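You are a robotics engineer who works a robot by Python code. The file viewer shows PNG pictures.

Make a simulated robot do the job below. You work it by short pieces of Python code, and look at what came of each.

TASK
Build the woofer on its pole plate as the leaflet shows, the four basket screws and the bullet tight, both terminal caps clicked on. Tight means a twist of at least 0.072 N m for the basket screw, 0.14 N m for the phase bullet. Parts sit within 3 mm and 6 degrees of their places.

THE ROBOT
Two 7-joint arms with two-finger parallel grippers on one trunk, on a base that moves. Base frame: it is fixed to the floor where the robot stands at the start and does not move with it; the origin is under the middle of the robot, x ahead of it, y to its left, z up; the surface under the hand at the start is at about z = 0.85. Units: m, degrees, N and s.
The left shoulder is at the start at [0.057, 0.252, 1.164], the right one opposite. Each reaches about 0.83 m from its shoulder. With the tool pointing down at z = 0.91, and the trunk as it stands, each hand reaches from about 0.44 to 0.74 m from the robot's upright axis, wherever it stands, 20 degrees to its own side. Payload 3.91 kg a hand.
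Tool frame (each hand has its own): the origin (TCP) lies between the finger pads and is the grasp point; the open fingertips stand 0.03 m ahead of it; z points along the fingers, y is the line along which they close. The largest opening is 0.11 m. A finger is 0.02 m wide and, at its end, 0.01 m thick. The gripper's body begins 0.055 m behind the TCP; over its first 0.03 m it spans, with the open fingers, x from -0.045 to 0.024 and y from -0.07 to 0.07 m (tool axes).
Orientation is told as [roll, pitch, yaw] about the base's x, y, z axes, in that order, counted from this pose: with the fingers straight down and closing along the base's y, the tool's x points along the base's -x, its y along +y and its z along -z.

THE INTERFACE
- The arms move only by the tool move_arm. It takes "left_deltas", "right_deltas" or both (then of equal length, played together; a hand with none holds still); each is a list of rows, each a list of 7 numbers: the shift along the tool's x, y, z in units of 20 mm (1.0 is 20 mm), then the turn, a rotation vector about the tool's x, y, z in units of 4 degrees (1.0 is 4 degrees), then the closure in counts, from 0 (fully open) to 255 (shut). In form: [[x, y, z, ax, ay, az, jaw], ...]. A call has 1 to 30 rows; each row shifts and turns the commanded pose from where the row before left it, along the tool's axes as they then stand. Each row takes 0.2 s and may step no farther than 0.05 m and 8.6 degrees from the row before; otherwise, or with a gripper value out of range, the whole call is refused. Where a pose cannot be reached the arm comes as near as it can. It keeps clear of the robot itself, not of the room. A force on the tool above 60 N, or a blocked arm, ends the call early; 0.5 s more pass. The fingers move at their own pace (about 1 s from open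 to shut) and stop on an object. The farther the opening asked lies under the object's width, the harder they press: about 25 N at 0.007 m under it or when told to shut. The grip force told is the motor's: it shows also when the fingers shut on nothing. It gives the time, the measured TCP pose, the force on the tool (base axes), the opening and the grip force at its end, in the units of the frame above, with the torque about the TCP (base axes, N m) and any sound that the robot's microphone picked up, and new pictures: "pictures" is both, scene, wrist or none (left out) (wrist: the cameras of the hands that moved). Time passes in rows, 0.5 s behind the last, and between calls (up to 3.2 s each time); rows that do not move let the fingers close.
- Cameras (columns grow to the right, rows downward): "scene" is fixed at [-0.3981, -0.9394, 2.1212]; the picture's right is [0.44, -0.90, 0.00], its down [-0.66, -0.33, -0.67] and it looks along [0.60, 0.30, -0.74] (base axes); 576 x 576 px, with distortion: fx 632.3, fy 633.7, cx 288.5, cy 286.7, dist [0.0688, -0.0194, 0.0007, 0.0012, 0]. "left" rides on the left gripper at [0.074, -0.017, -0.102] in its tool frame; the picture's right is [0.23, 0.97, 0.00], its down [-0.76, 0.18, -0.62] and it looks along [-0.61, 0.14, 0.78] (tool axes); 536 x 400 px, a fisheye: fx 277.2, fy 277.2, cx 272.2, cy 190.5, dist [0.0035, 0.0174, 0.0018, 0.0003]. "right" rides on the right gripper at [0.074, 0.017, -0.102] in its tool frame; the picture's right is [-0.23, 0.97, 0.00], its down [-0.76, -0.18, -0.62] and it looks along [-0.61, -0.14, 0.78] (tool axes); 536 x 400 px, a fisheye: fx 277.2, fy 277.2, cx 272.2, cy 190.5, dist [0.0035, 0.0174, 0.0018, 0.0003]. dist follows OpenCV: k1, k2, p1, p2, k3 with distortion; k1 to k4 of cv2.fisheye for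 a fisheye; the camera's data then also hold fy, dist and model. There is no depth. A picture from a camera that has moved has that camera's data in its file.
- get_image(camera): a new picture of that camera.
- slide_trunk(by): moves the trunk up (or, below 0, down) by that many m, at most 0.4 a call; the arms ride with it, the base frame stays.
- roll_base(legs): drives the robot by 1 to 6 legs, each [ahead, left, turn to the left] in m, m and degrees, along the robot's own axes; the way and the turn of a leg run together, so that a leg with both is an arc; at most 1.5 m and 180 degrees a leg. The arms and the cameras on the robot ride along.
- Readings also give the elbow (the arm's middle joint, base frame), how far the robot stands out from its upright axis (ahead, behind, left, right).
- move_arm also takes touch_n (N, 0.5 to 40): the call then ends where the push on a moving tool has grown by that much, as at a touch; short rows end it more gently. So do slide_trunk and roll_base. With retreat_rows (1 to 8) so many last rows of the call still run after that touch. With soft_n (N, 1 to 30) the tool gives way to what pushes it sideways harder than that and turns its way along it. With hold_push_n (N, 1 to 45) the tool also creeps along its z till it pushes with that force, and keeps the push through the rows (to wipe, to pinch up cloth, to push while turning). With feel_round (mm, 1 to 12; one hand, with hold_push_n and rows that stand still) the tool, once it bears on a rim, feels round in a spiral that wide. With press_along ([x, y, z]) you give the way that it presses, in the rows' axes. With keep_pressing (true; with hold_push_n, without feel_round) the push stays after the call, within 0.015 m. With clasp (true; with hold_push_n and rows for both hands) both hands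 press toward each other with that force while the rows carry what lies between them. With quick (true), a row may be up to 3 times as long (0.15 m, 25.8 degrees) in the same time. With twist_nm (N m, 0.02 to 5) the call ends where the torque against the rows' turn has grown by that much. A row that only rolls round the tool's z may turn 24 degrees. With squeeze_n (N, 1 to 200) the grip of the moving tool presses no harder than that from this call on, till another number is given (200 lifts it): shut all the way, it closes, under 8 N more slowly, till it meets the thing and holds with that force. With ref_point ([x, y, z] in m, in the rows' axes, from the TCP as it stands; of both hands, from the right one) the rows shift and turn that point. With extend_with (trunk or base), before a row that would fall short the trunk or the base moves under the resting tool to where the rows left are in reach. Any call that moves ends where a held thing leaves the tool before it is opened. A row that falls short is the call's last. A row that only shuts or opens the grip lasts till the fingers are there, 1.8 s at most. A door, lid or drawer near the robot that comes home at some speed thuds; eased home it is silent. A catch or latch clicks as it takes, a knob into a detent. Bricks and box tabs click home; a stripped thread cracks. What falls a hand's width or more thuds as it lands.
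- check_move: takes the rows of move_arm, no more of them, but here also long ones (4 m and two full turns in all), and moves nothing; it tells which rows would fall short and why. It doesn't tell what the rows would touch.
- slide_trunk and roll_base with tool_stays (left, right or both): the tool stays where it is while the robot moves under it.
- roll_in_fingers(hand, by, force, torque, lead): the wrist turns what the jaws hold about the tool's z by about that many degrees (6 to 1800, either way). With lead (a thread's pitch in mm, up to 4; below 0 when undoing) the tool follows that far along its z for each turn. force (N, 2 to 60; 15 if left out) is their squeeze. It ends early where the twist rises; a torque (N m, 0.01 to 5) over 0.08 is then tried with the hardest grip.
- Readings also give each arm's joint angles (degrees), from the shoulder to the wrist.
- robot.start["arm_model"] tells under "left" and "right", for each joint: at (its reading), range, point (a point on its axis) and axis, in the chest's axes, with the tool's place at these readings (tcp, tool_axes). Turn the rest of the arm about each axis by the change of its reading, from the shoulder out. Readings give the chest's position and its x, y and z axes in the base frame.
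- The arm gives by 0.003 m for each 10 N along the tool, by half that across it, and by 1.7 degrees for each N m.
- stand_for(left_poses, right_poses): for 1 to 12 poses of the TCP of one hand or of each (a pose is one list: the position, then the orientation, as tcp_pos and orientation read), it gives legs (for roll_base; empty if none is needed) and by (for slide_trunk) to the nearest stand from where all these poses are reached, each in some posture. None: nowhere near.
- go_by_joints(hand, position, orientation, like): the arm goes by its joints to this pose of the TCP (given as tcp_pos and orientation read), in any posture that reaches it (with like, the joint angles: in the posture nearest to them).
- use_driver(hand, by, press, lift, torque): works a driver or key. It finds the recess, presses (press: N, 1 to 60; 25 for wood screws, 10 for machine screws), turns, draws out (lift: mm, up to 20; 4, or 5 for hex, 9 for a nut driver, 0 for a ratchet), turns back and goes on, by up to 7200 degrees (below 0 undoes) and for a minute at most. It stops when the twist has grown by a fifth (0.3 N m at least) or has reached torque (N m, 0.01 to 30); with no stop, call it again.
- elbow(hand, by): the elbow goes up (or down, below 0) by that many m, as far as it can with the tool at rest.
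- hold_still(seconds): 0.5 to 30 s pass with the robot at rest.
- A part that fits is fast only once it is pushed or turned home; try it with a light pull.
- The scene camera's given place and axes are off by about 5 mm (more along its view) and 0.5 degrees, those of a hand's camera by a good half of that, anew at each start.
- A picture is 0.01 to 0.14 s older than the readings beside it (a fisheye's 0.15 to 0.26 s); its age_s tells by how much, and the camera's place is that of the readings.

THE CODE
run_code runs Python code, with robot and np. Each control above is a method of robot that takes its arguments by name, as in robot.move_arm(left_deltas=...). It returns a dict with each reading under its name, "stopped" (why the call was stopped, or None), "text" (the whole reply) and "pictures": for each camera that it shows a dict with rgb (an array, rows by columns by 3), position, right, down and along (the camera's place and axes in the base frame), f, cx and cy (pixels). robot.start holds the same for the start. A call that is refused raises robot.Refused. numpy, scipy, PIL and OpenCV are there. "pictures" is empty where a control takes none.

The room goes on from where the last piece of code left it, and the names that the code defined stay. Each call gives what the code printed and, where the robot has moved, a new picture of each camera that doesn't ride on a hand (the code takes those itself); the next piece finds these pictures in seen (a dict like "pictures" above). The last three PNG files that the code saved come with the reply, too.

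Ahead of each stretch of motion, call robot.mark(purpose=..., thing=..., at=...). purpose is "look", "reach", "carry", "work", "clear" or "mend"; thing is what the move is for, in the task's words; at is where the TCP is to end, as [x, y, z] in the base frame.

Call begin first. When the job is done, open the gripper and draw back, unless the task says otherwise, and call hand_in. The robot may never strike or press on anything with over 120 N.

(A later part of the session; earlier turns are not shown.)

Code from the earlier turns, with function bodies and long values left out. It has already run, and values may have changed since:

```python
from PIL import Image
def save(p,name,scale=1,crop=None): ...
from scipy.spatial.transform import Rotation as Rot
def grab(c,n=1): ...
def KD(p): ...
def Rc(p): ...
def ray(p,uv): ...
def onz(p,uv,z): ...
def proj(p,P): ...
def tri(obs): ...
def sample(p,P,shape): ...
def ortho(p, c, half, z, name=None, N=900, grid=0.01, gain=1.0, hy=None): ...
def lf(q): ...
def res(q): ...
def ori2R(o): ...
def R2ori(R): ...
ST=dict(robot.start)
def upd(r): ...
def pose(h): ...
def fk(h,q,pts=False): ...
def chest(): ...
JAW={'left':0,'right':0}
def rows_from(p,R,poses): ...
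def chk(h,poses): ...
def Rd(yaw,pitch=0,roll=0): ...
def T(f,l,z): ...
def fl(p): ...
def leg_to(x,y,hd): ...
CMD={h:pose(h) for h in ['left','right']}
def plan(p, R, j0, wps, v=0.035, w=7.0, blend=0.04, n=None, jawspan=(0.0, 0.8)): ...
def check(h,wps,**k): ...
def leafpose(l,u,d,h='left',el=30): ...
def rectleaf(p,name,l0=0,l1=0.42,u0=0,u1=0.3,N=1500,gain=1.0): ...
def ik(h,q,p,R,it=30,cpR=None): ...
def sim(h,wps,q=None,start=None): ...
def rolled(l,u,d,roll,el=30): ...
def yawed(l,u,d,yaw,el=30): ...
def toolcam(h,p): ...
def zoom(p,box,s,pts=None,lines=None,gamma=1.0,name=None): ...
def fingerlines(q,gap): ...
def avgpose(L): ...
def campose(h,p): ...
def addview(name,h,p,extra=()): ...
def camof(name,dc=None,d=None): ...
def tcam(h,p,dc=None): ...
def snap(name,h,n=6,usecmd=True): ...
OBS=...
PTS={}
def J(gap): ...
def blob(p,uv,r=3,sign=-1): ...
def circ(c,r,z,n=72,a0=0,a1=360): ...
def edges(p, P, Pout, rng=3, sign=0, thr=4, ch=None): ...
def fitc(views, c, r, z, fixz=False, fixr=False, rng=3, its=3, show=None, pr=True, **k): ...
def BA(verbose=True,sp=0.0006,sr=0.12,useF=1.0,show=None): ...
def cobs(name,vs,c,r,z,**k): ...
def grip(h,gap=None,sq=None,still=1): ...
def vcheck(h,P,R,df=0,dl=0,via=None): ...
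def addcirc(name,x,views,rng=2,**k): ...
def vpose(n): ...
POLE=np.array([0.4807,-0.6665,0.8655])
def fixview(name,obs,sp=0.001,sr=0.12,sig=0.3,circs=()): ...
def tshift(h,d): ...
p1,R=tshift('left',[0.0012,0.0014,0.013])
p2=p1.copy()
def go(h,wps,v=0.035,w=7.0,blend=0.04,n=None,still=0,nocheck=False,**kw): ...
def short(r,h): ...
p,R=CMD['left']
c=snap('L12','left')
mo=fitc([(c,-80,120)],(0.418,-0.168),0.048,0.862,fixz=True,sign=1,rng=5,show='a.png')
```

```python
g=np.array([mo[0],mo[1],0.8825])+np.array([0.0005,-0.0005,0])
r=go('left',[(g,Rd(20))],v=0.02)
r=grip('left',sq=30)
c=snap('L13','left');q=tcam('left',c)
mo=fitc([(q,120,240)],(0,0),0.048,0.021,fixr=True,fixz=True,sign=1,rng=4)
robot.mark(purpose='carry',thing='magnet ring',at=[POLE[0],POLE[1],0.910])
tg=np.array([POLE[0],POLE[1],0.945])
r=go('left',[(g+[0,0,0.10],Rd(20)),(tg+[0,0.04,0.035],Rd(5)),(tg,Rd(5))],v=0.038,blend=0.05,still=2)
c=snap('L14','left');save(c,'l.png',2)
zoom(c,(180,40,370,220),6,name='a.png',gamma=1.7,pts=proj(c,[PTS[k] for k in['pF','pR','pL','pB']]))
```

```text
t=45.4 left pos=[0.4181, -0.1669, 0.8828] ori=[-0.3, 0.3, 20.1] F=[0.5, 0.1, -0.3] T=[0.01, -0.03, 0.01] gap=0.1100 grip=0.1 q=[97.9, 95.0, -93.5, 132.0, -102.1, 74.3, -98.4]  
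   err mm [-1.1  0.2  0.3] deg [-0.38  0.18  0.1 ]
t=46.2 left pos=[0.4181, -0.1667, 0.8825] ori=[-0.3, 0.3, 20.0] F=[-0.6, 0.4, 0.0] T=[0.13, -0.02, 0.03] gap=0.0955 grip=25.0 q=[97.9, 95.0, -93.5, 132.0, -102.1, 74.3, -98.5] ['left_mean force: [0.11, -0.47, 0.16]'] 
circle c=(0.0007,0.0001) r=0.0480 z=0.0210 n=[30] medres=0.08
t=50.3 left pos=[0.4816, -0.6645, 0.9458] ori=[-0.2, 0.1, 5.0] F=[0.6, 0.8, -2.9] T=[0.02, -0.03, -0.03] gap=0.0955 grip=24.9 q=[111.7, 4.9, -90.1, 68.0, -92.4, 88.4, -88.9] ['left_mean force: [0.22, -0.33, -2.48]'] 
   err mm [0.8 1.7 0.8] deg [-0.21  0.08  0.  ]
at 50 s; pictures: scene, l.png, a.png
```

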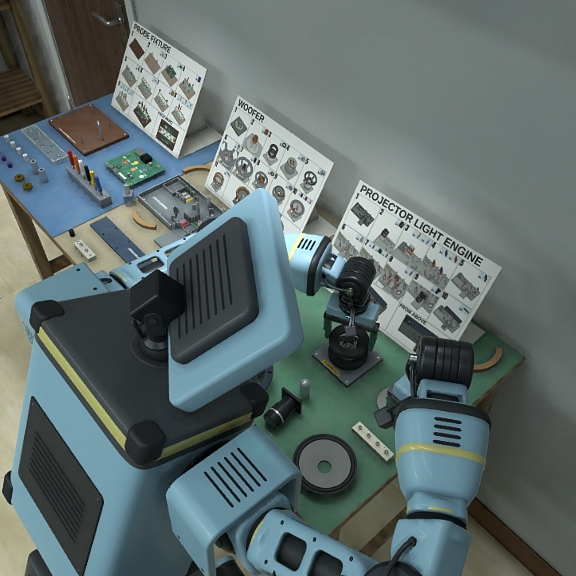

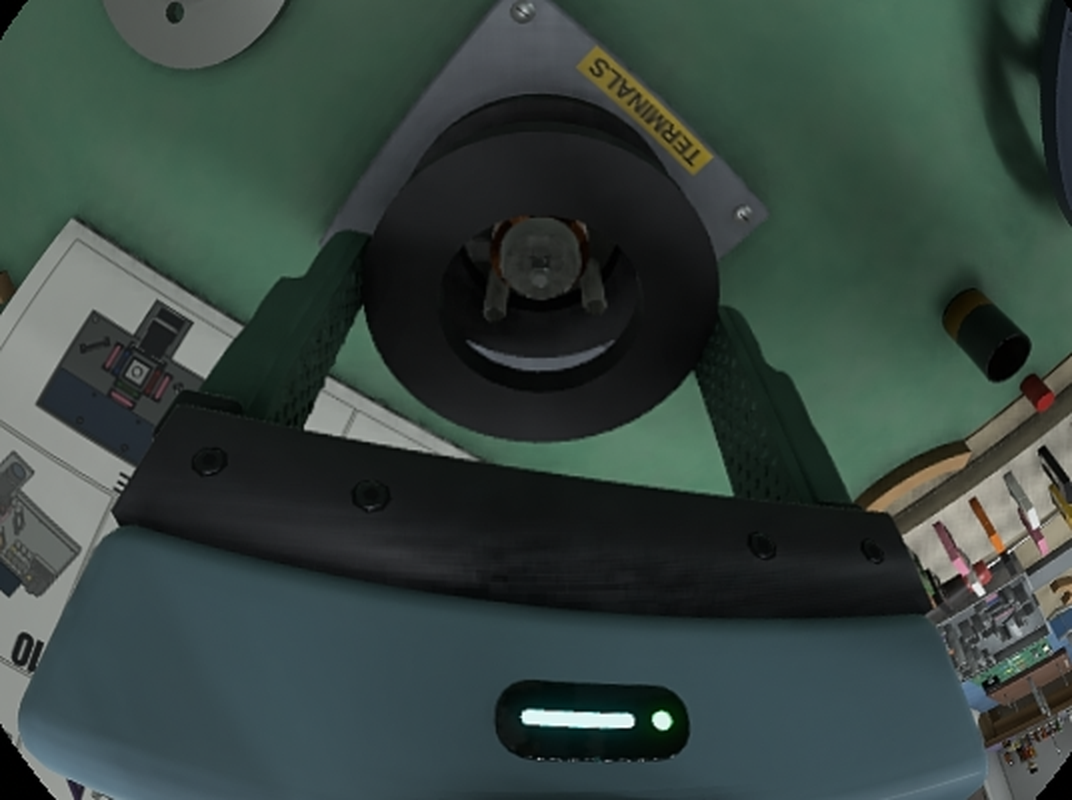

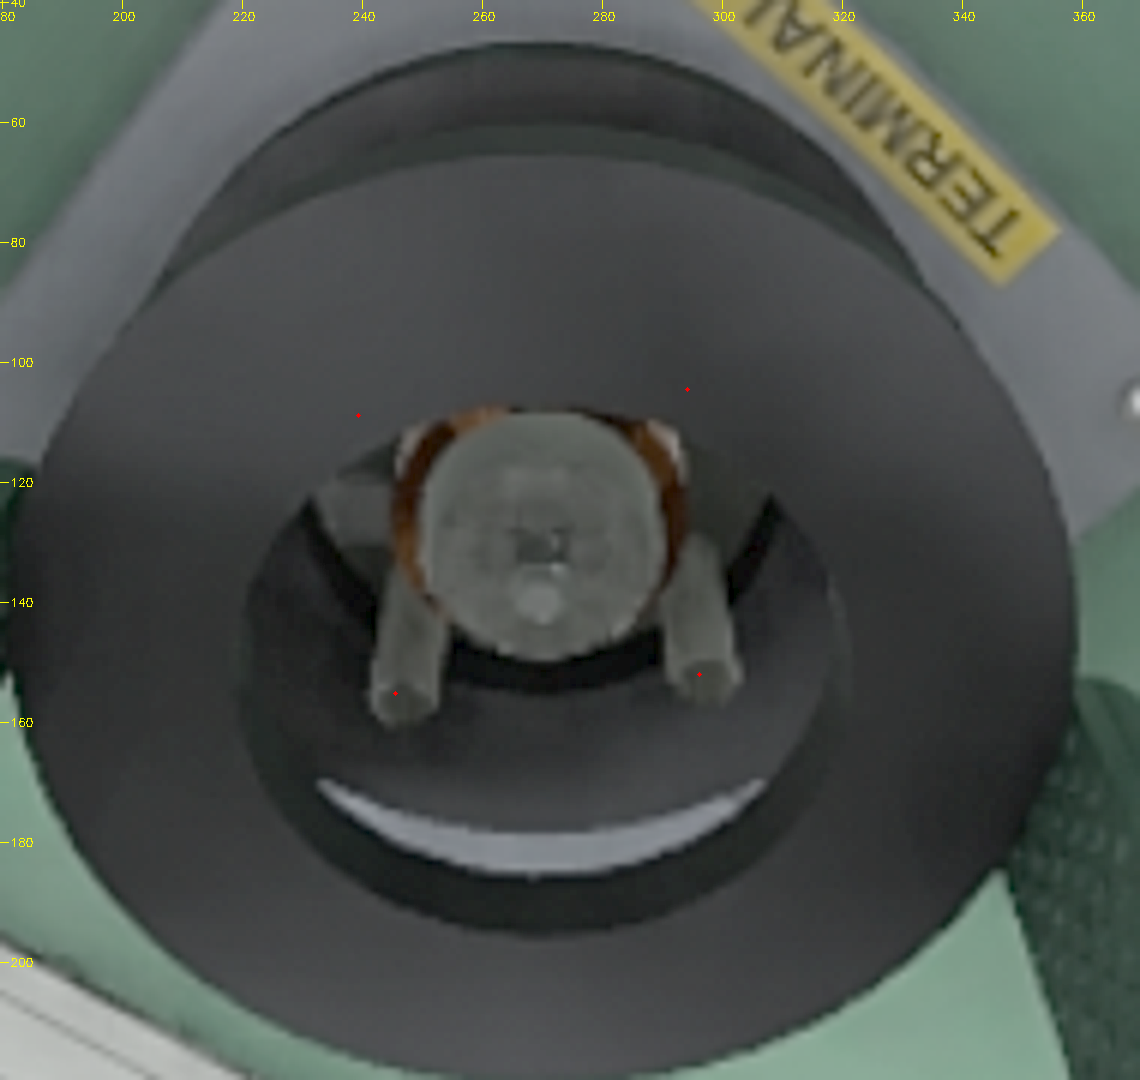

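```python
c=camof('L14')
p,R=fixview('L14',{'pB':(246.8,156.6),'pL':(297.3,153.0),'bFL':(371.2,106.3),'bFR':(260.8,5.6),'tB':blob(c,(87,6),5)})
q=tcam('left',c);mo=fitc([(q,120,240)],(0,0),0.048,0.021,fixr=True,fixz=True,sign=1,rng=4)
d=(np.r_[POLE[:2],0.895]-p)@R;print(d)
p1,R=tshift('left',[d[0]-mo[0],d[1]-mo[1],0.013]);p2=p1.copy();p2[2]=0.906
r=go('left',[(p1,R),(p2,R)],v=0.003,blend=0.002,touch_n=6)
c=snap('L15','left',usecmd=False)
zoom(c,(160,40,380,230),5,name='a.png',gamma=1.5)
```

```text
L14 pose [ 0.4807 -0.6662  0.9455] [-0.1   0.13  4.8 ] cmd [ 0.4808 -0.6662  0.945 ] res [[-0.2, -0.1], [-0.1, 0.3], [-0.2, -0.1], [0.5, -0.3], [0.0, 0.1]]
circle c=(0.0007,0.0002) r=0.0480 z=0.0210 n=[30] medres=0.11
[-0.0002  0.0001  0.0505]
t=53.9 left pos=[0.4824, -0.6656, 0.9133] ori=[-0.2, 0.1, 5.0] F=[-0.9, 0.4, -3.1] T=[0.01, 0.01, 0.01] gap=0.0955 grip=24.5 q=[108.9, 4.5, -91.6, 66.7, -94.2, 85.7, -89.6] ["stopped in row 15 (left hand): the force on the tool changed by as much as was asked; the commanded pose now lies on the row's line, as far along as the tool got"] 
   err mm [0.7 0.5 7.3] deg [-0.21  0.08  0.  ]
at 54 s; pictures: scene, a.png
```

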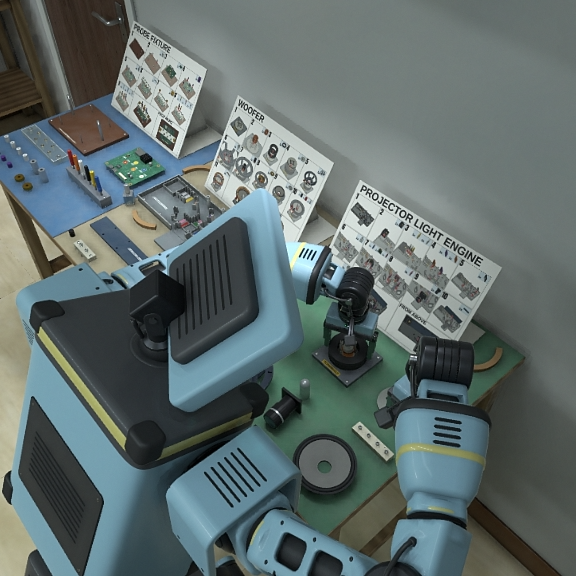

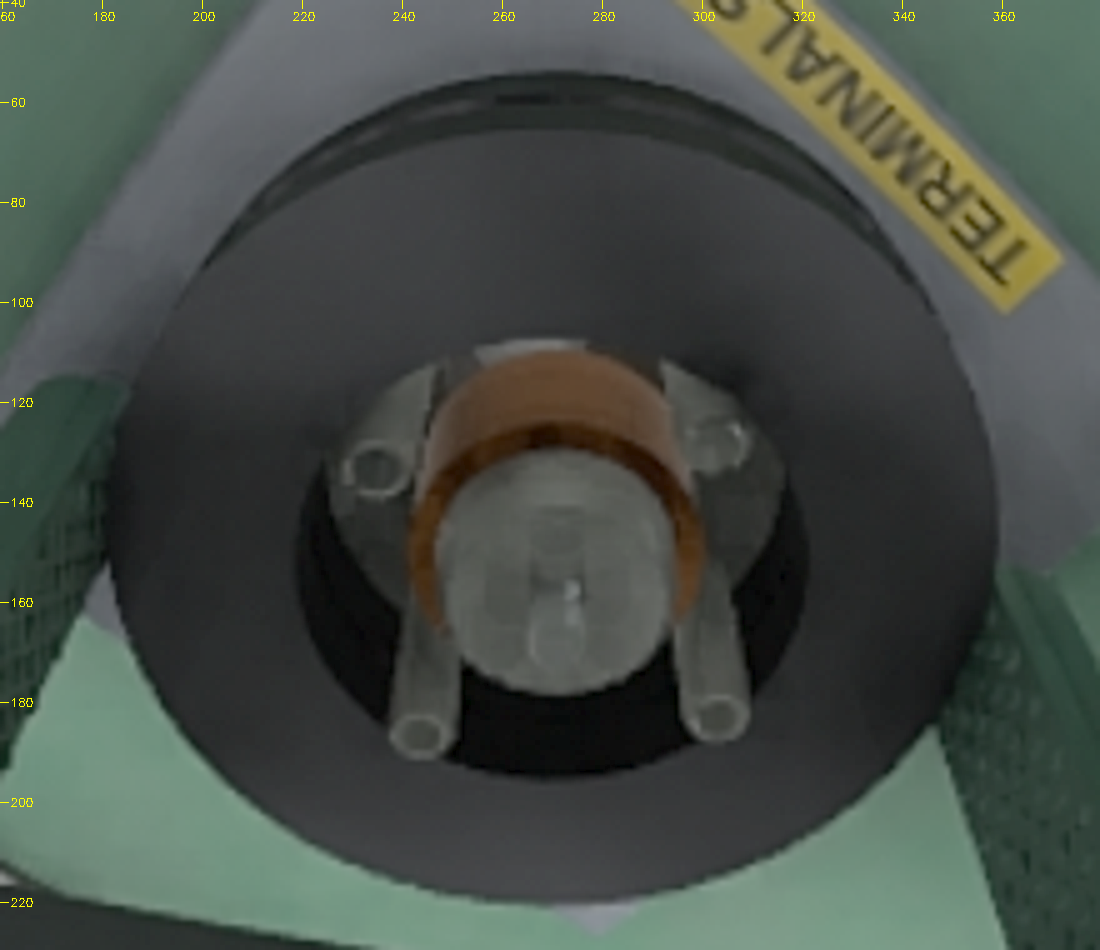

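```python
r=go('left',[tshift('left',[0,0,0.0015])],n=1)
robot.mark(purpose='clear',thing='magnet ring',at=[0.48,-0.667,0.97])
r=grip('left',gap=0.11,still=0)
L1,R0_,sc0,R1,L0,L5=[camof(k) for k in['L1','R0','sc0','R1','L0','L5']]
zoom(R0_,(140,0,290,105),8,gamma=1.7,name='a.png')
zoom(sc0,(195,330,285,410),12,gamma=1.7,name='b.png')
a=zoom(L5,(470,10,536,190),6,gamma=2);b=zoom(R1,(440,0,536,90),12,gamma=2);Image.fromarray(np.hstack([a,b])).save('c.png')
```

```text
t=54.2 left pos=[0.4824, -0.6656, 0.9132] ori=[-0.3, 0.1, 5.0] F=[-0.5, 0.7, 1.9] T=[-0.03, 0.11, 0.01] gap=0.0955 grip=25.6 q=[108.8, 4.5, -91.6, 66.7, -94.2, 85.7, -89.6]  
   err mm [0.7 0.5 1.4] deg [-0.31  0.07  0.  ]
t=55.2 left pos=[0.4824, -0.6656, 0.9133] ori=[-0.3, 0.1, 5.0] F=[-0.5, 0.5, 0.6] T=[0.01, 0.0, -0.01] gap=0.1099 grip=0.0 q=[108.8, 4.5, -91.6, 66.7, -94.2, 85.7, -89.6] ['left_mean force: [-0.05, -0.14, -1.05]']
at 55 s; pictures: scene, a.png, b.png, c.png
```

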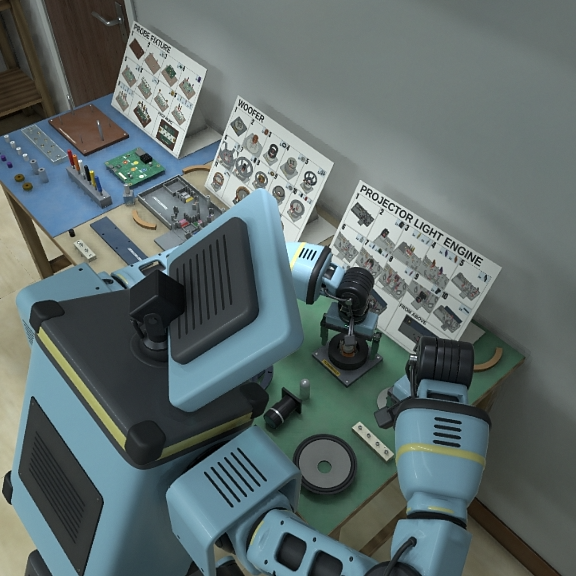

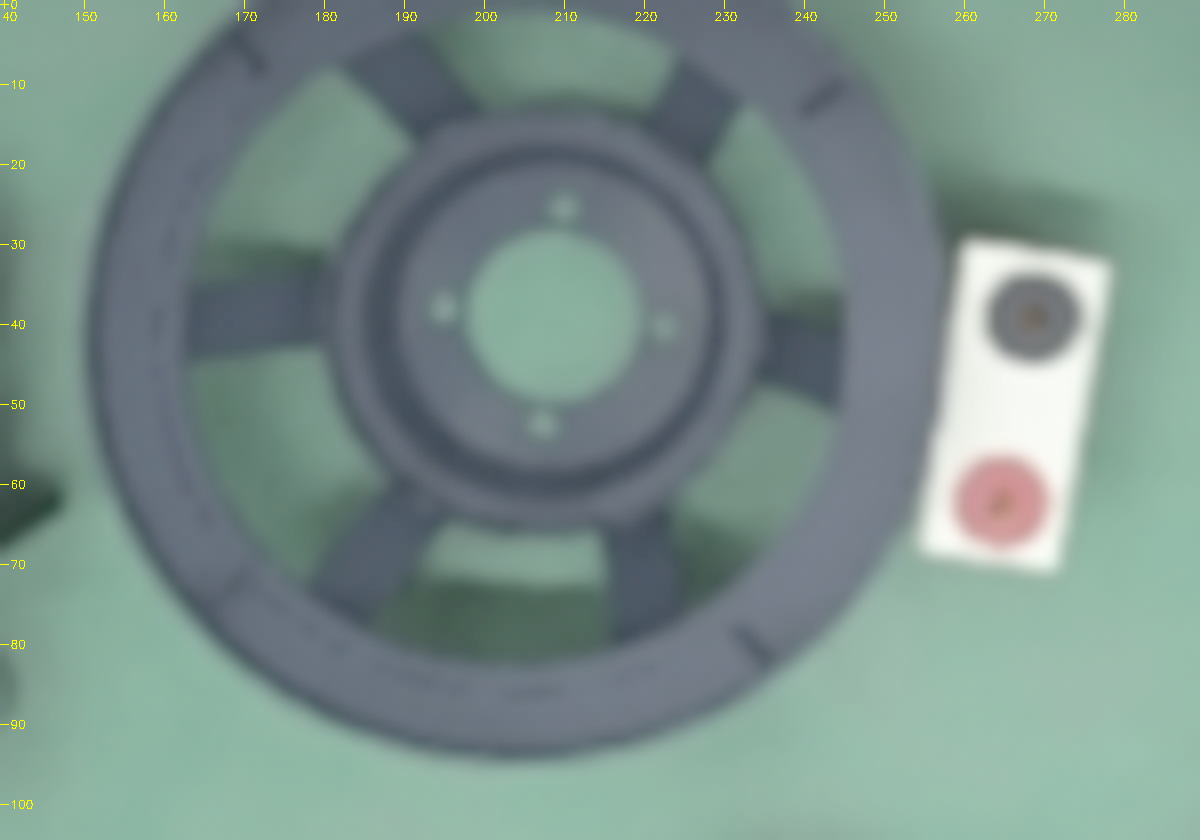

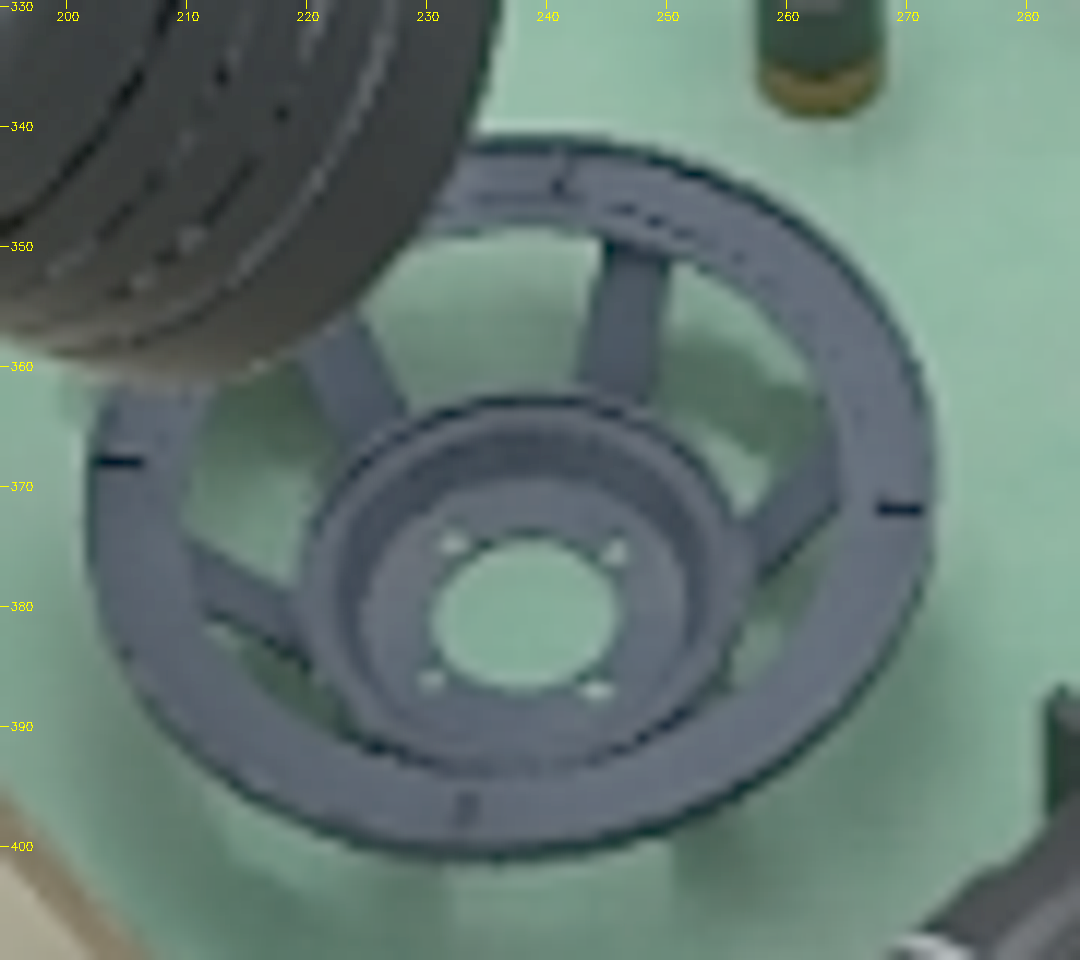

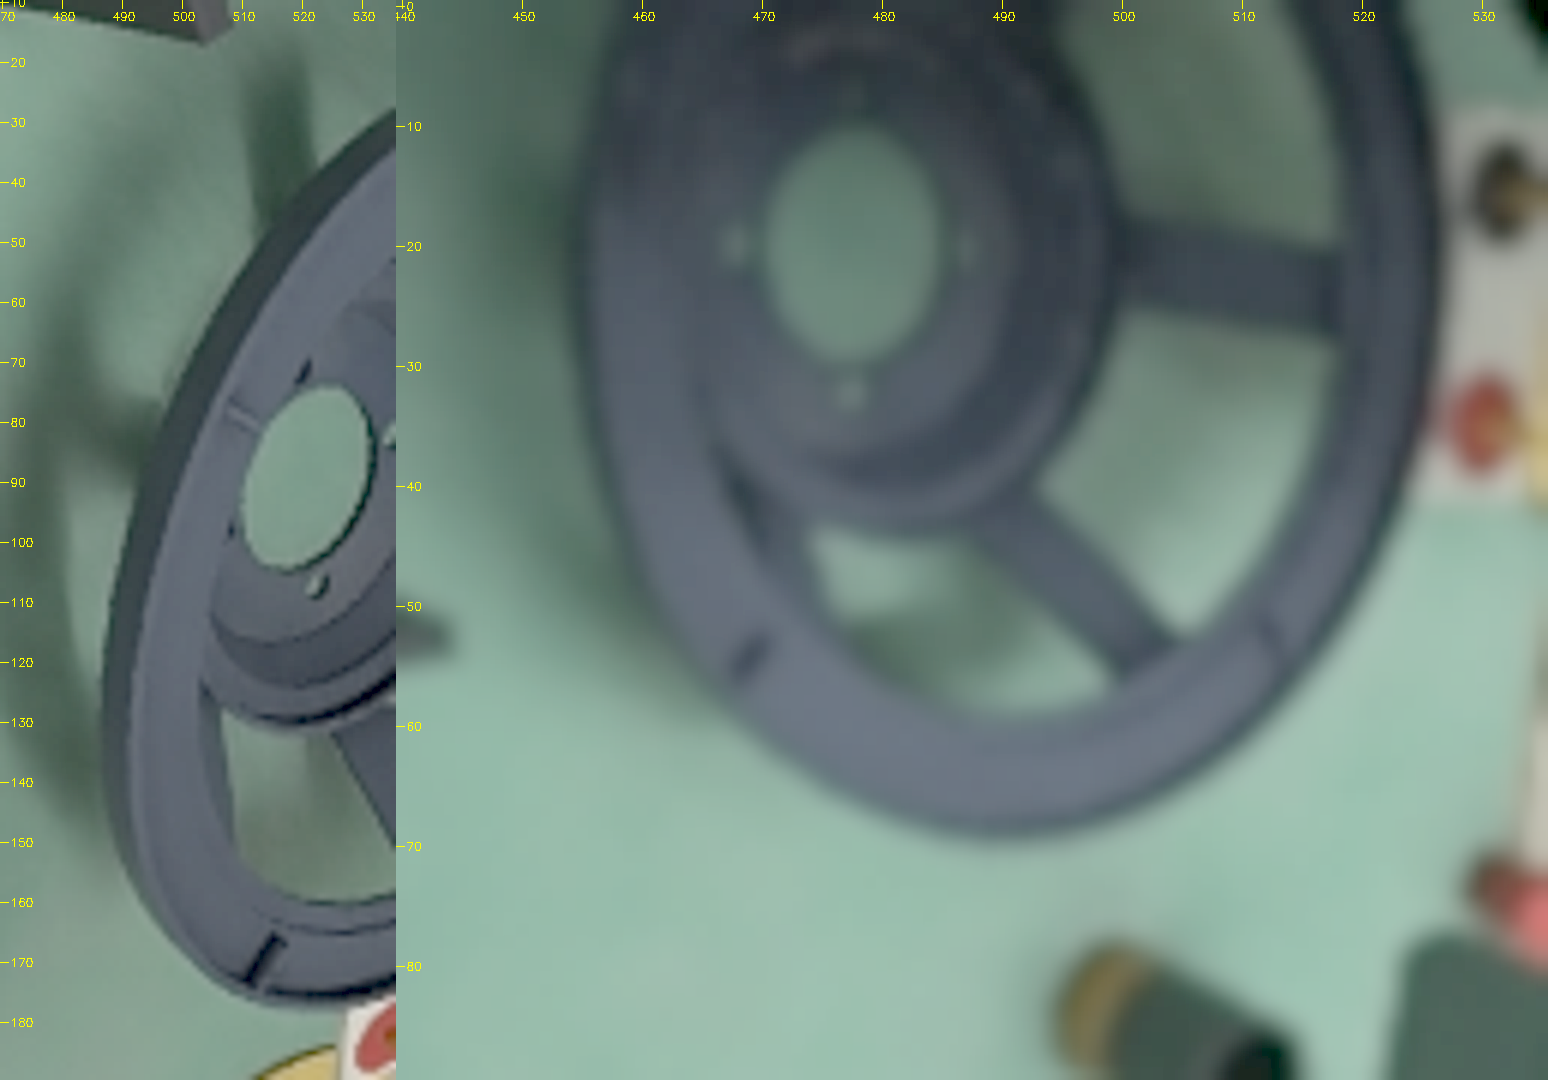

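```python
BK={'hF':{'L1':(333.1,37.2),'R0':(209.9,25.5),'sc0':(230.4,386.0)},'hL':{'L1':(343.4,57.0),'R0':(222.5,40.3),'sc0':(232.3,374.7)},
'hB':{'L1':(323.4,67.2),'R0':(207.2,52.5),'sc0':(245.6,375.5),'R1':(477.3,32.2)},'hR':{'L1':(312.6,47.8),'R0':(194.9,38.0),'sc0':(244.2,387.0),'R1':(467.8,19.8)},
'rFR':{'L1':(303,7),'R0':(170.8,6.5),'sc0':(233.5,397)},'rFL':{'L1':(387.5,33),'R0':(242.3,11.5),'sc0':(204.3,368)},
'rBL':{'L1':(358.8,107),'R0':(233.3,80),'sc0':(241.2,344.5),'L5':(513.5,169.5),'R1':(512.3,53)},'rBR':{'L1':(283.5,86.8),'R0':(168,73.5),'sc0':(269.5,372),'L5':(510,79),'R1':(469,54.5)},
'red':{'L1':(395.3,92.2),'R0':(264.5,62.1),'R1':(529.8,34.8),'L0':(51,38.3)},'blk':{'L1':(405,68.8),'R0':(268.5,39.1),'L0':(57.5,15.2)}}
BP={}
for k,o in BK.items():
    X,e=tri([(camof(v),uv) for v,uv in o.items()]);BP[k]=X;print(k,X,[x.tolist() for x in e])
BC=np.mean([BP[k] for k in['hF','hL','hB','hR']],0);print(BC,np.mean([BP[k] for k in['rFR','rFL','rBL','rBR']],0))
for k,X in BP.items(): print(k,round(np.linalg.norm((X-BC)[:2]),4),round(np.degrees(np.arctan2(X[1]-BC[1],X[0]-BC[0])),1))
zr=BP['rBL'][2]
# radial profiles
for nm,z in [('floor',0.853),('cup',0.868),('rim',zr)]:
    pass
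a=ortho(L1,BC,0.115,zr,N=800,gain=2,grid=0.02);b=ortho(L1,BC,0.115,0.866,N=800,gain=2,grid=0.02)
Image.fromarray(np.hstack([a,b])).save('a.png')
```

```text
hF [ 0.2813 -0.4521  0.8508] [[-0.1, 0.2], [0.1, -0.4], [0.1, -0.1]]
hL [ 0.3115 -0.4398  0.85  ] [[-0.1, 0.0], [0.1, -0.2], [0.1, -0.1]]
hB [ 0.324  -0.4702  0.8488] [[-0.2, 0.2], [0.3, -0.3], [0.4, 0.2], [0.4, -0.1]]
hR [ 0.2938 -0.4825  0.8487] [[-0.3, 0.3], [0.2, -0.4], [0.2, 0.2], [0.4, 0.0]]
rFR [ 0.2338 -0.4905  0.895 ] [[1.4, 0.5], [-0.8, 0.3], [-0.0, 0.5]]
rFL [ 0.2731 -0.3909  0.8972] [[-0.4, -0.1], [0.6, -0.8], [0.4, -0.3]]
rBL [ 0.3722 -0.4331  0.8947] [[-0.2, -0.6], [0.1, 0.0], [0.1, -0.4], [-0.5, -1.4], [0.7, 0.2]]
rBR [ 0.3309 -0.5306  0.8953] [[0.1, 0.1], [-0.7, 0.0], [-0.3, -0.2], [-1.6, -0.9], [0.5, -0.3]]
red [ 0.3567 -0.3796  0.8938] [[-0.9, 0.2], [0.4, 0.0], [0.4, 0.2], [0.2, -0.6]]
blk [ 0.3235 -0.3654  0.895 ] [[-0.4, 0.3], [0.5, 0.0], [-0.2, -0.5]]
[ 0.3027 -0.4612  0.8496] [ 0.3025 -0.4613  0.8955]
hF 0.0232 157.0
hL 0.0231 67.5
hB 0.0232 -23.0
hR 0.0231 -112.5
rFR 0.0749 -157.0
rFL 0.0762 112.8
rBL 0.075 22.0
rBR 0.075 -67.9
red 0.0978 56.5
blk 0.098 77.7
at 55 s; pictures: a.png
```

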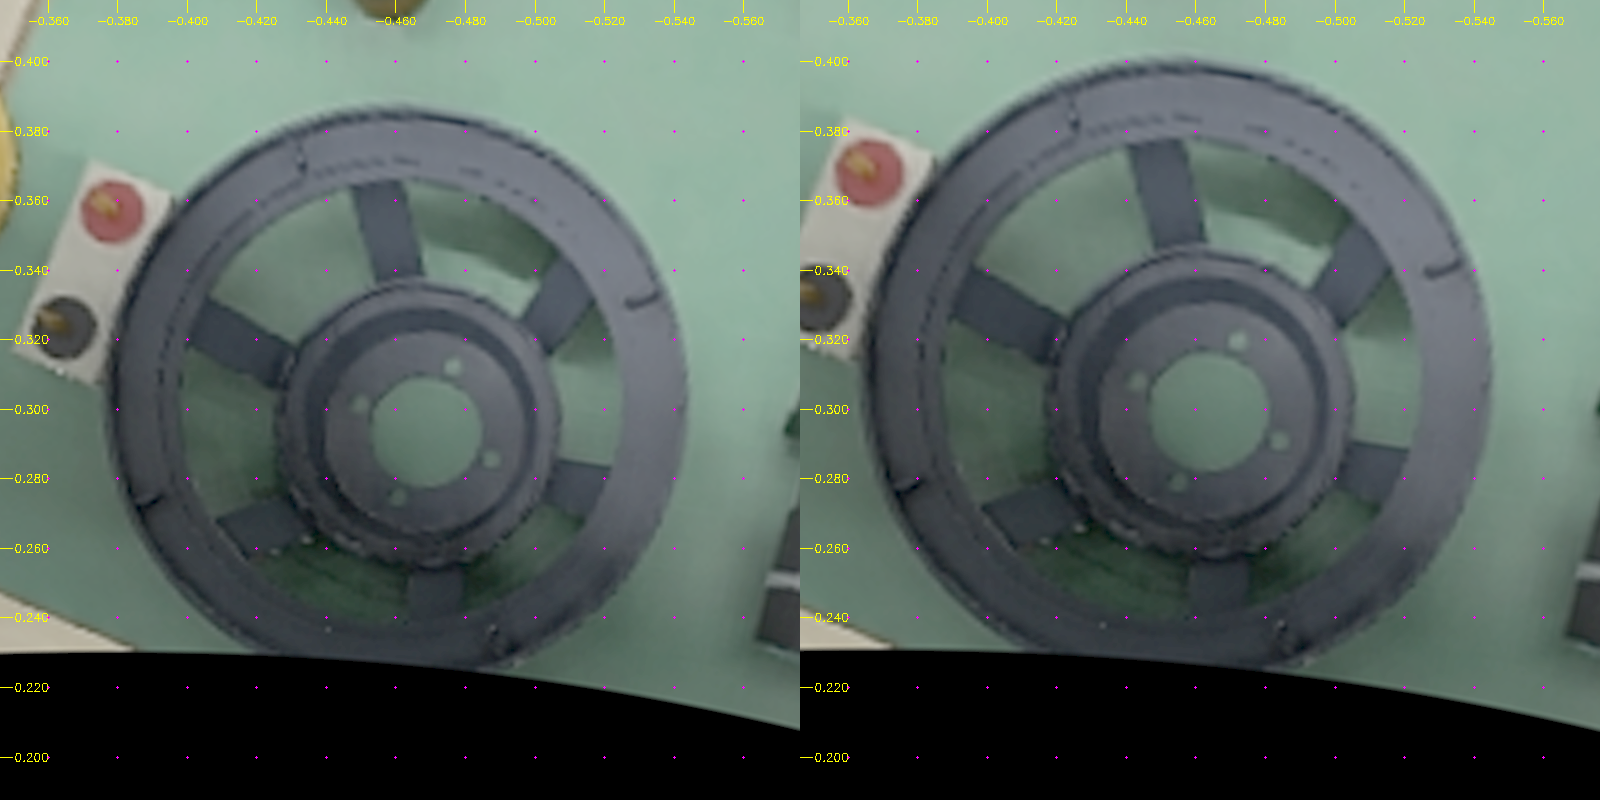

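```python
q=tcam('left',camof('L12'))
for uv in [(155,114),(137,135.5),(125,137),(90,178)]:
    d=ray(q,uv)[0];o=q['position'];print(o+d*(0.0096-o[0])/d[0])
def az(a): return np.array([np.cos(np.radians(a)),np.sin(np.radians(a)),0])
GB_=BC+0.0738*az(33);pre=np.array([GB_[0],GB_[1],0.965])
p,R=CMD['left']
robot.mark(purpose='reach',thing='basket',at=[GB_[0],GB_[1],0.91])
r=go('left',[(p+[0,0,0.065],R,0),(pre+[0,0,0.012],Rd(-57),J(0.04)),(pre,Rd(-57))],v=0.035,still=2)
c=snap('L16','left');save(c,'l.png',2)
TP=np.mean([PTS[k] for k in['tF','tL','tB','tR']],0);print(TP)
for yaw in(-8,-53,37):
  for q0 in ([105,50,-92,95,-92,83,-100],[105,50,-92,95,-92,83,100],[105,50,-92,95,88,-83,0]):
    q,e=ik('right',q0,[TP[0],TP[1],0.94],Rd(yaw),it=100);q2,e2=ik('right',q,[POLE[0],POLE[1],0.93],Rd(yaw-14.8),it=100);print(yaw,np.round(q),round(e,4),np.round(q2))
```

```text
[ 0.0096 -0.0649  0.0279]
[ 0.0096 -0.0648  0.0032]
[ 0.0096 -0.0698  0.0003]
[ 0.0096 -0.0704 -0.0315]
t=58.3 left pos=[0.3653, -0.4204, 0.9635] ori=[0.1, 0.1, -56.9] F=[0.3, 0.6, 0.9] T=[0.01, 0.0, -0.01] gap=0.0396 grip=0.0 q=[111.9, 46.8, -88.6, 133.5, -91.6, 91.0, -127.2] ['left_mean force: [0.11, -0.45, 0.07]'] 
   err mm [ 0.7  0.6 -1.5] deg [ 0.14 -0.03  0.1 ]
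[ 0.4109 -0.8184  0.8537]
-8 [ 111.   34.  -91.   89.  -92.   88. -140.] 0.0 [ 110.    9.  -91.   71.  -93.   87. -117.]
-8 [110.  34. -89.  89. -93.  88. 220.] 0.0001 [110.   9. -89.  71. -95.  88. 243.]
-8 [111.  34. -90.  89.  87. -88.  40.] 0.0 [110.   9. -90.  71.  86. -88.  63.]
-53 [111.  34. -90.  89. -93.  88. -95.] 0.0 [110.   9. -90.  71. -94.  88. -72.]
-53 [110.  34. -89.  89. -94.  89. 265.] 0.0 [109.   9. -89.  71. -95.  89. 288.]
-53 [111.  34. -89.  89.  87. -88.  85.] 0.0001 [110.   9. -90.  71.  86. -88. 108.]
37 [ 112.   34.  -91.   89.  -92.   87. -185.] 0.0001 [ 111.    9.  -91.   71.  -93.   87. -162.]
37 [111.  34. -90.  89. -93.  88. 175.] 0.0 [110.   9. -90.  71. -94.  88. 198.]
37 [111.  34. -90.  89.  87. -88.  -5.] 0.0 [110.   9. -90.  71.  86. -88.  18.]
at 58 s; pictures: scene, l.png
```

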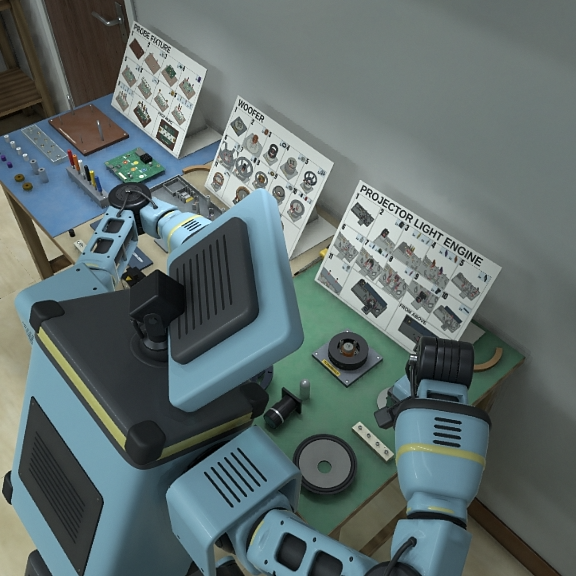

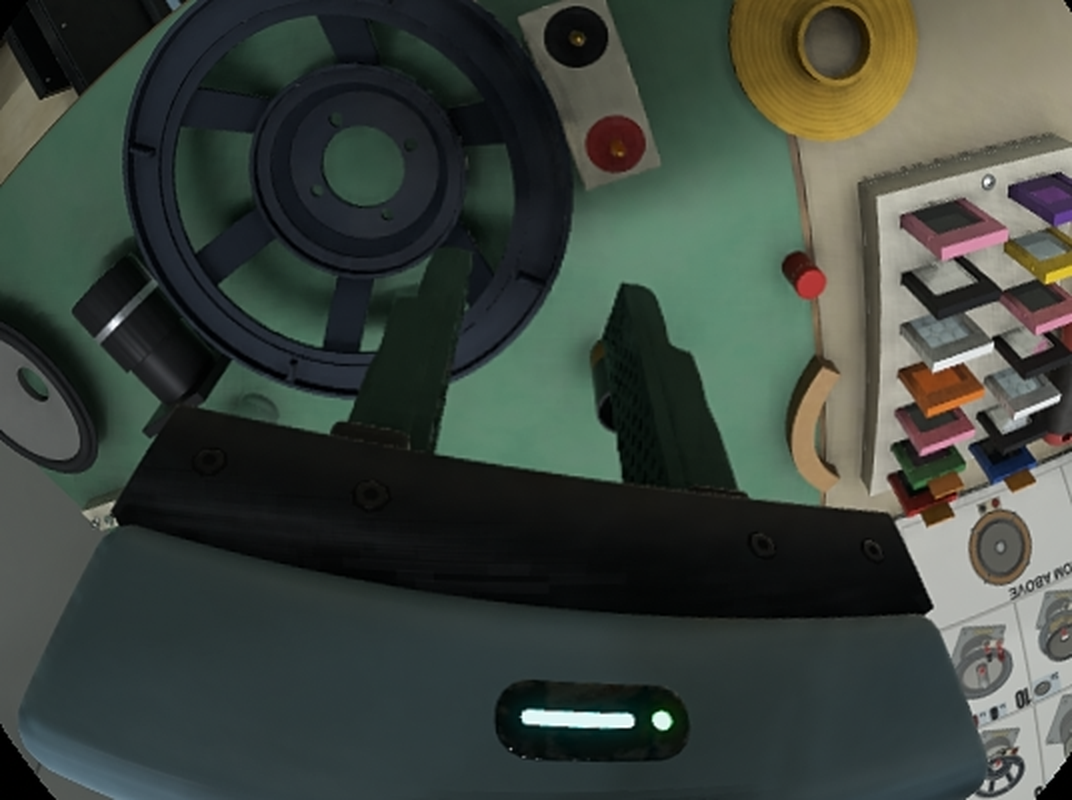

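```python
qa=np.array(ST['right_joint angles']);qb,e=ik('right',[111,34,-91,89,-92,88,-125],[TP[0],TP[1],0.95],Rd(-23),it=100);print(qb)
cp,cR=chest()
for s in np.linspace(0,1,11):
    tp,TR,P,A=fk('right',qa+(qb-qa)*s,True);w=cp+cR@tp
    print(round(s,1),np.round(w,3),np.round(fl(w),3),np.round((cR@TR)[:,2],2),'elbow',np.round(cp+cR@P[3],2))
```

```text
[ 112.2996   34.1048  -90.2712   88.6609  -91.7571   88.4753 -125.3389]
0.0 [ 0.143 -0.906  1.216] [ 0.481 -0.78 ] [ 0.  0. -1.] elbow [-0.15 -0.97  1.33]
0.1 [ 0.132 -0.953  1.193] [ 0.49  -0.828] [ 0.09  0.1  -0.99] elbow [-0.18 -0.98  1.29]
0.2 [ 0.131 -0.986  1.156] [ 0.501 -0.859] [ 0.16  0.19 -0.97] elbow [-0.19 -0.99  1.24]
0.3 [ 0.144 -1.004  1.111] [ 0.52  -0.871] [ 0.21  0.28 -0.94] elbow [-0.18 -1.01  1.19]
0.4 [ 0.171 -1.003  1.065] [ 0.545 -0.86 ] [ 0.22  0.36 -0.91] elbow [-0.16 -1.01  1.14]
0.5 [ 0.211 -0.987  1.024] [ 0.575 -0.829] [ 0.21  0.42 -0.88] elbow [-0.12 -1.02  1.11]
0.6 [ 0.256 -0.956  0.992] [ 0.605 -0.783] [ 0.16  0.44 -0.88] elbow [-0.07 -1.02  1.09]
0.7 [ 0.302 -0.917  0.969] [ 0.633 -0.729] [ 0.1   0.42 -0.9 ] elbow [-0.02 -1.01  1.08]
0.8 [ 0.344 -0.876  0.955] [ 0.655 -0.675] [ 0.04  0.34 -0.94] elbow [ 0.04 -1.    1.09]
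0.9 [ 0.38  -0.841  0.949] [ 0.675 -0.629] [ 0.    0.2  -0.98] elbow [ 0.09 -0.98  1.11]
1.0 [ 0.411 -0.818  0.95 ] [ 0.695 -0.596] [ 0.  0. -1.] elbow [ 0.13 -0.95  1.15]
at 58 s; pictures: none, as the robot has not moved
```

```python
robot.mark(purpose='reach',thing='top plate',at=[TP[0],TP[1],0.88])
r=upd(robot.go_by_joints(hand='right',position=[float(TP[0]),float(TP[1]),0.95],orientation=[0,0,-23],like=[float(x) for x in qb]));short(r,'right');short(r,'left')
CMD['right']=(np.array([TP[0],TP[1],0.95]),Rd(-23))
c=snap('R3','right',n=10);save(c,'r.png',2)
zoom(c,(190,40,350,190),7,name='a.png',pts=proj(c,[PTS[k] for k in['tF','tR','tL','tB']]))
```

```text
t=63.0 right pos=[0.4109, -0.8181, 0.9498] ori=[0.2, 0.1, -23.0] F=[0.5, 0.5, 0.0] T=[0.0, -0.02, 0.03] gap=0.1100 grip=0.0 q=[111.7, 34.1, -89.0, 88.9, -92.3, 89.1, -125.2]  
t=63.0 left pos=[0.365, -0.4203, 0.9636] ori=[0.1, 0.1, -56.8] F=[0.8, 0.3, 0.3] T=[0.03, 0.0, 0.03] gap=0.0396 grip=0.1 q=[111.7, 46.8, -88.0, 133.6, -91.5, 91.4, -127.0]
at 63 s; pictures: scene, r.png, a.png
```

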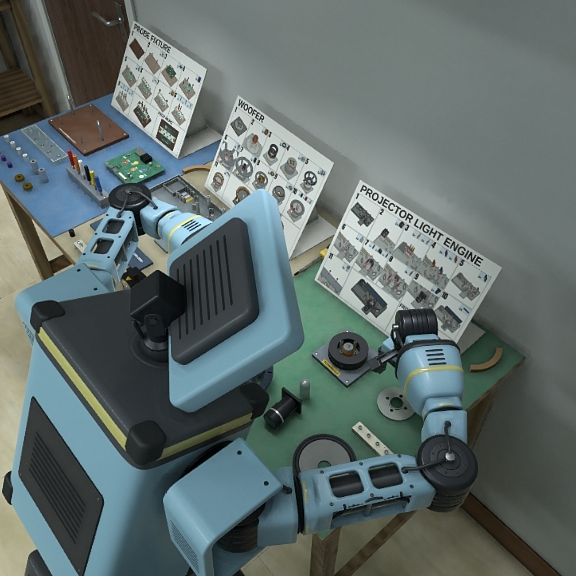

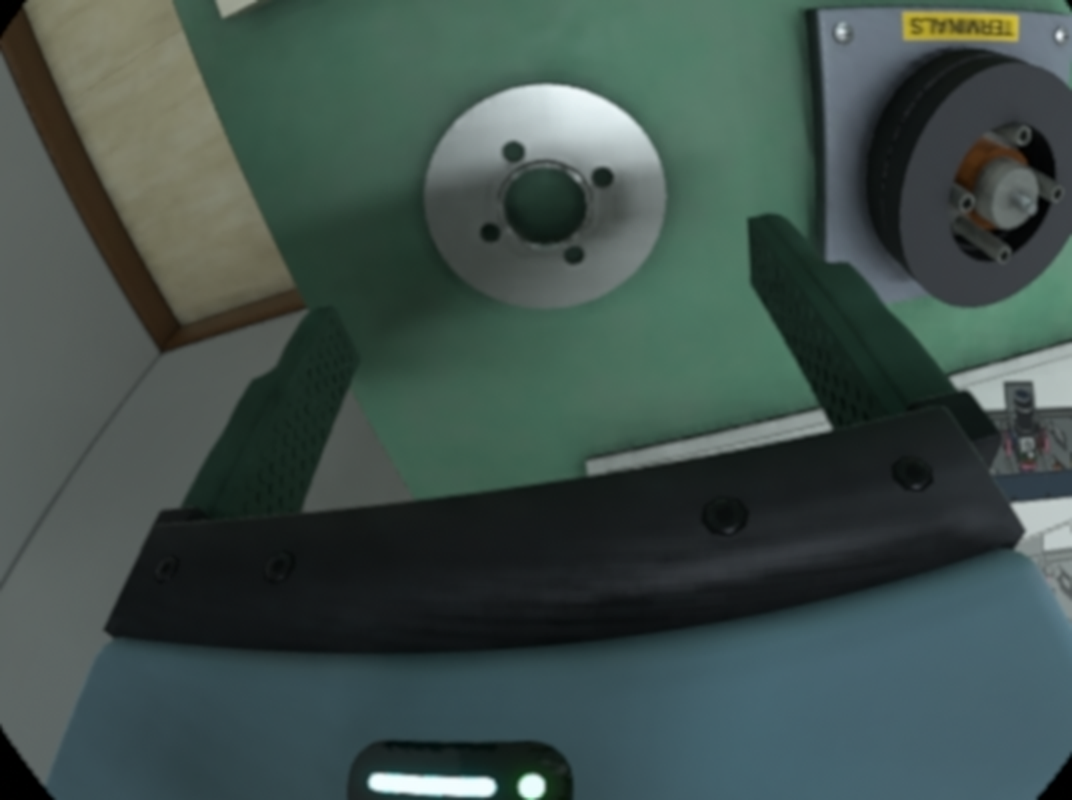

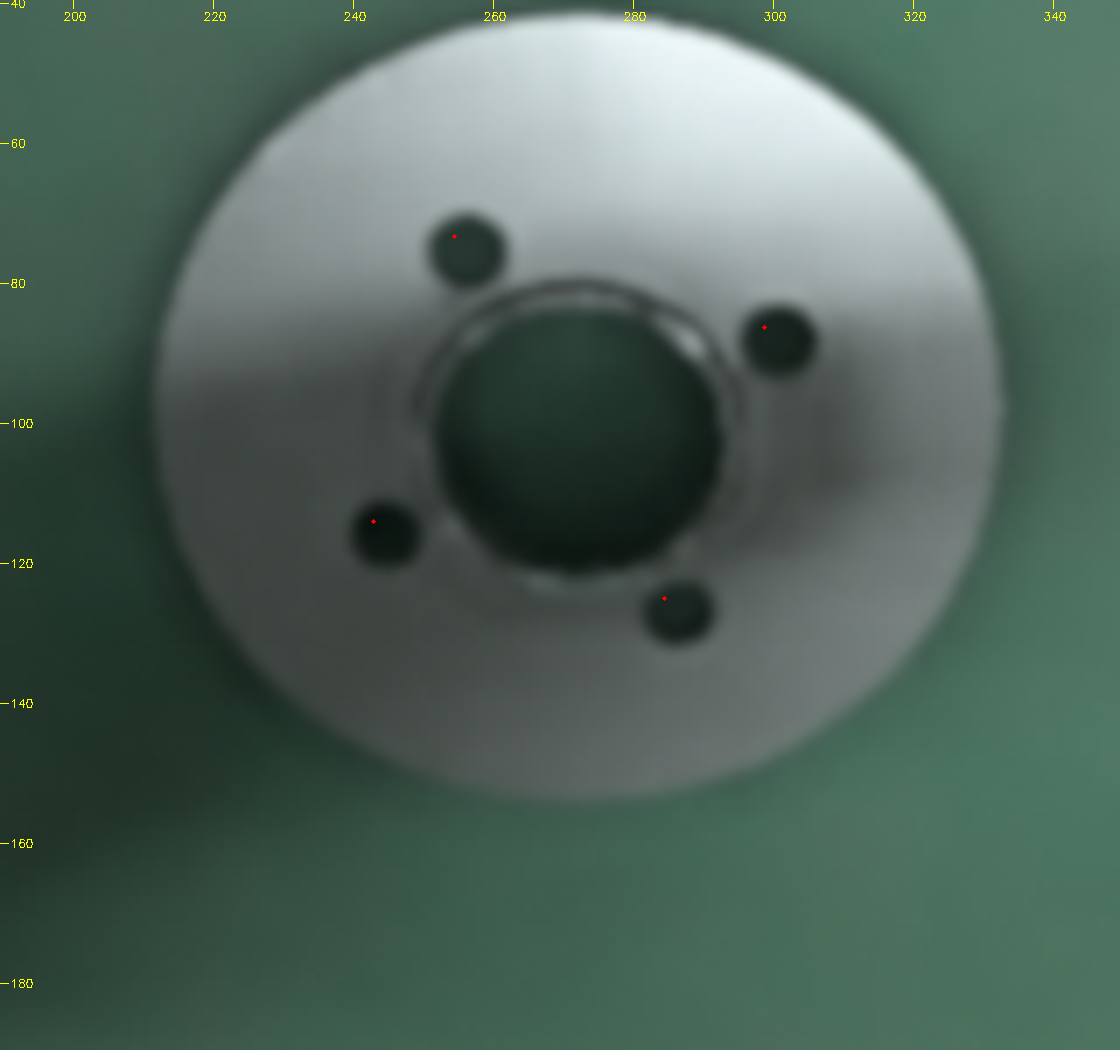

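```python
c=camof('R3')
zoom(c,(400,0,536,150),8,name='a.png',gamma=1.4,pts=proj(c,[PTS[k] for k in['pF','pR','pL','pB','bFR','bFL']]))
for k,uv in {'tF':(256.2,75.3),'tL':(300.8,88.2),'tB':(286.5,127),'tR':(244.6,115.8)}.items(): OBS[k]['R3']=blob(c,uv,7);print(OBS[k]['R3'])
L16=camof('L16');zoom(L16,(110,20,350,150),6,name='b.png',gamma=2.0)
```

```text
(np.float64(256.43), np.float64(76.38))
(np.float64(300.98), np.float64(88.96))
(np.float64(286.46), np.float64(126.98))
(np.float64(244.69), np.float64(115.79))
at 63 s; pictures: a.png, b.png
```

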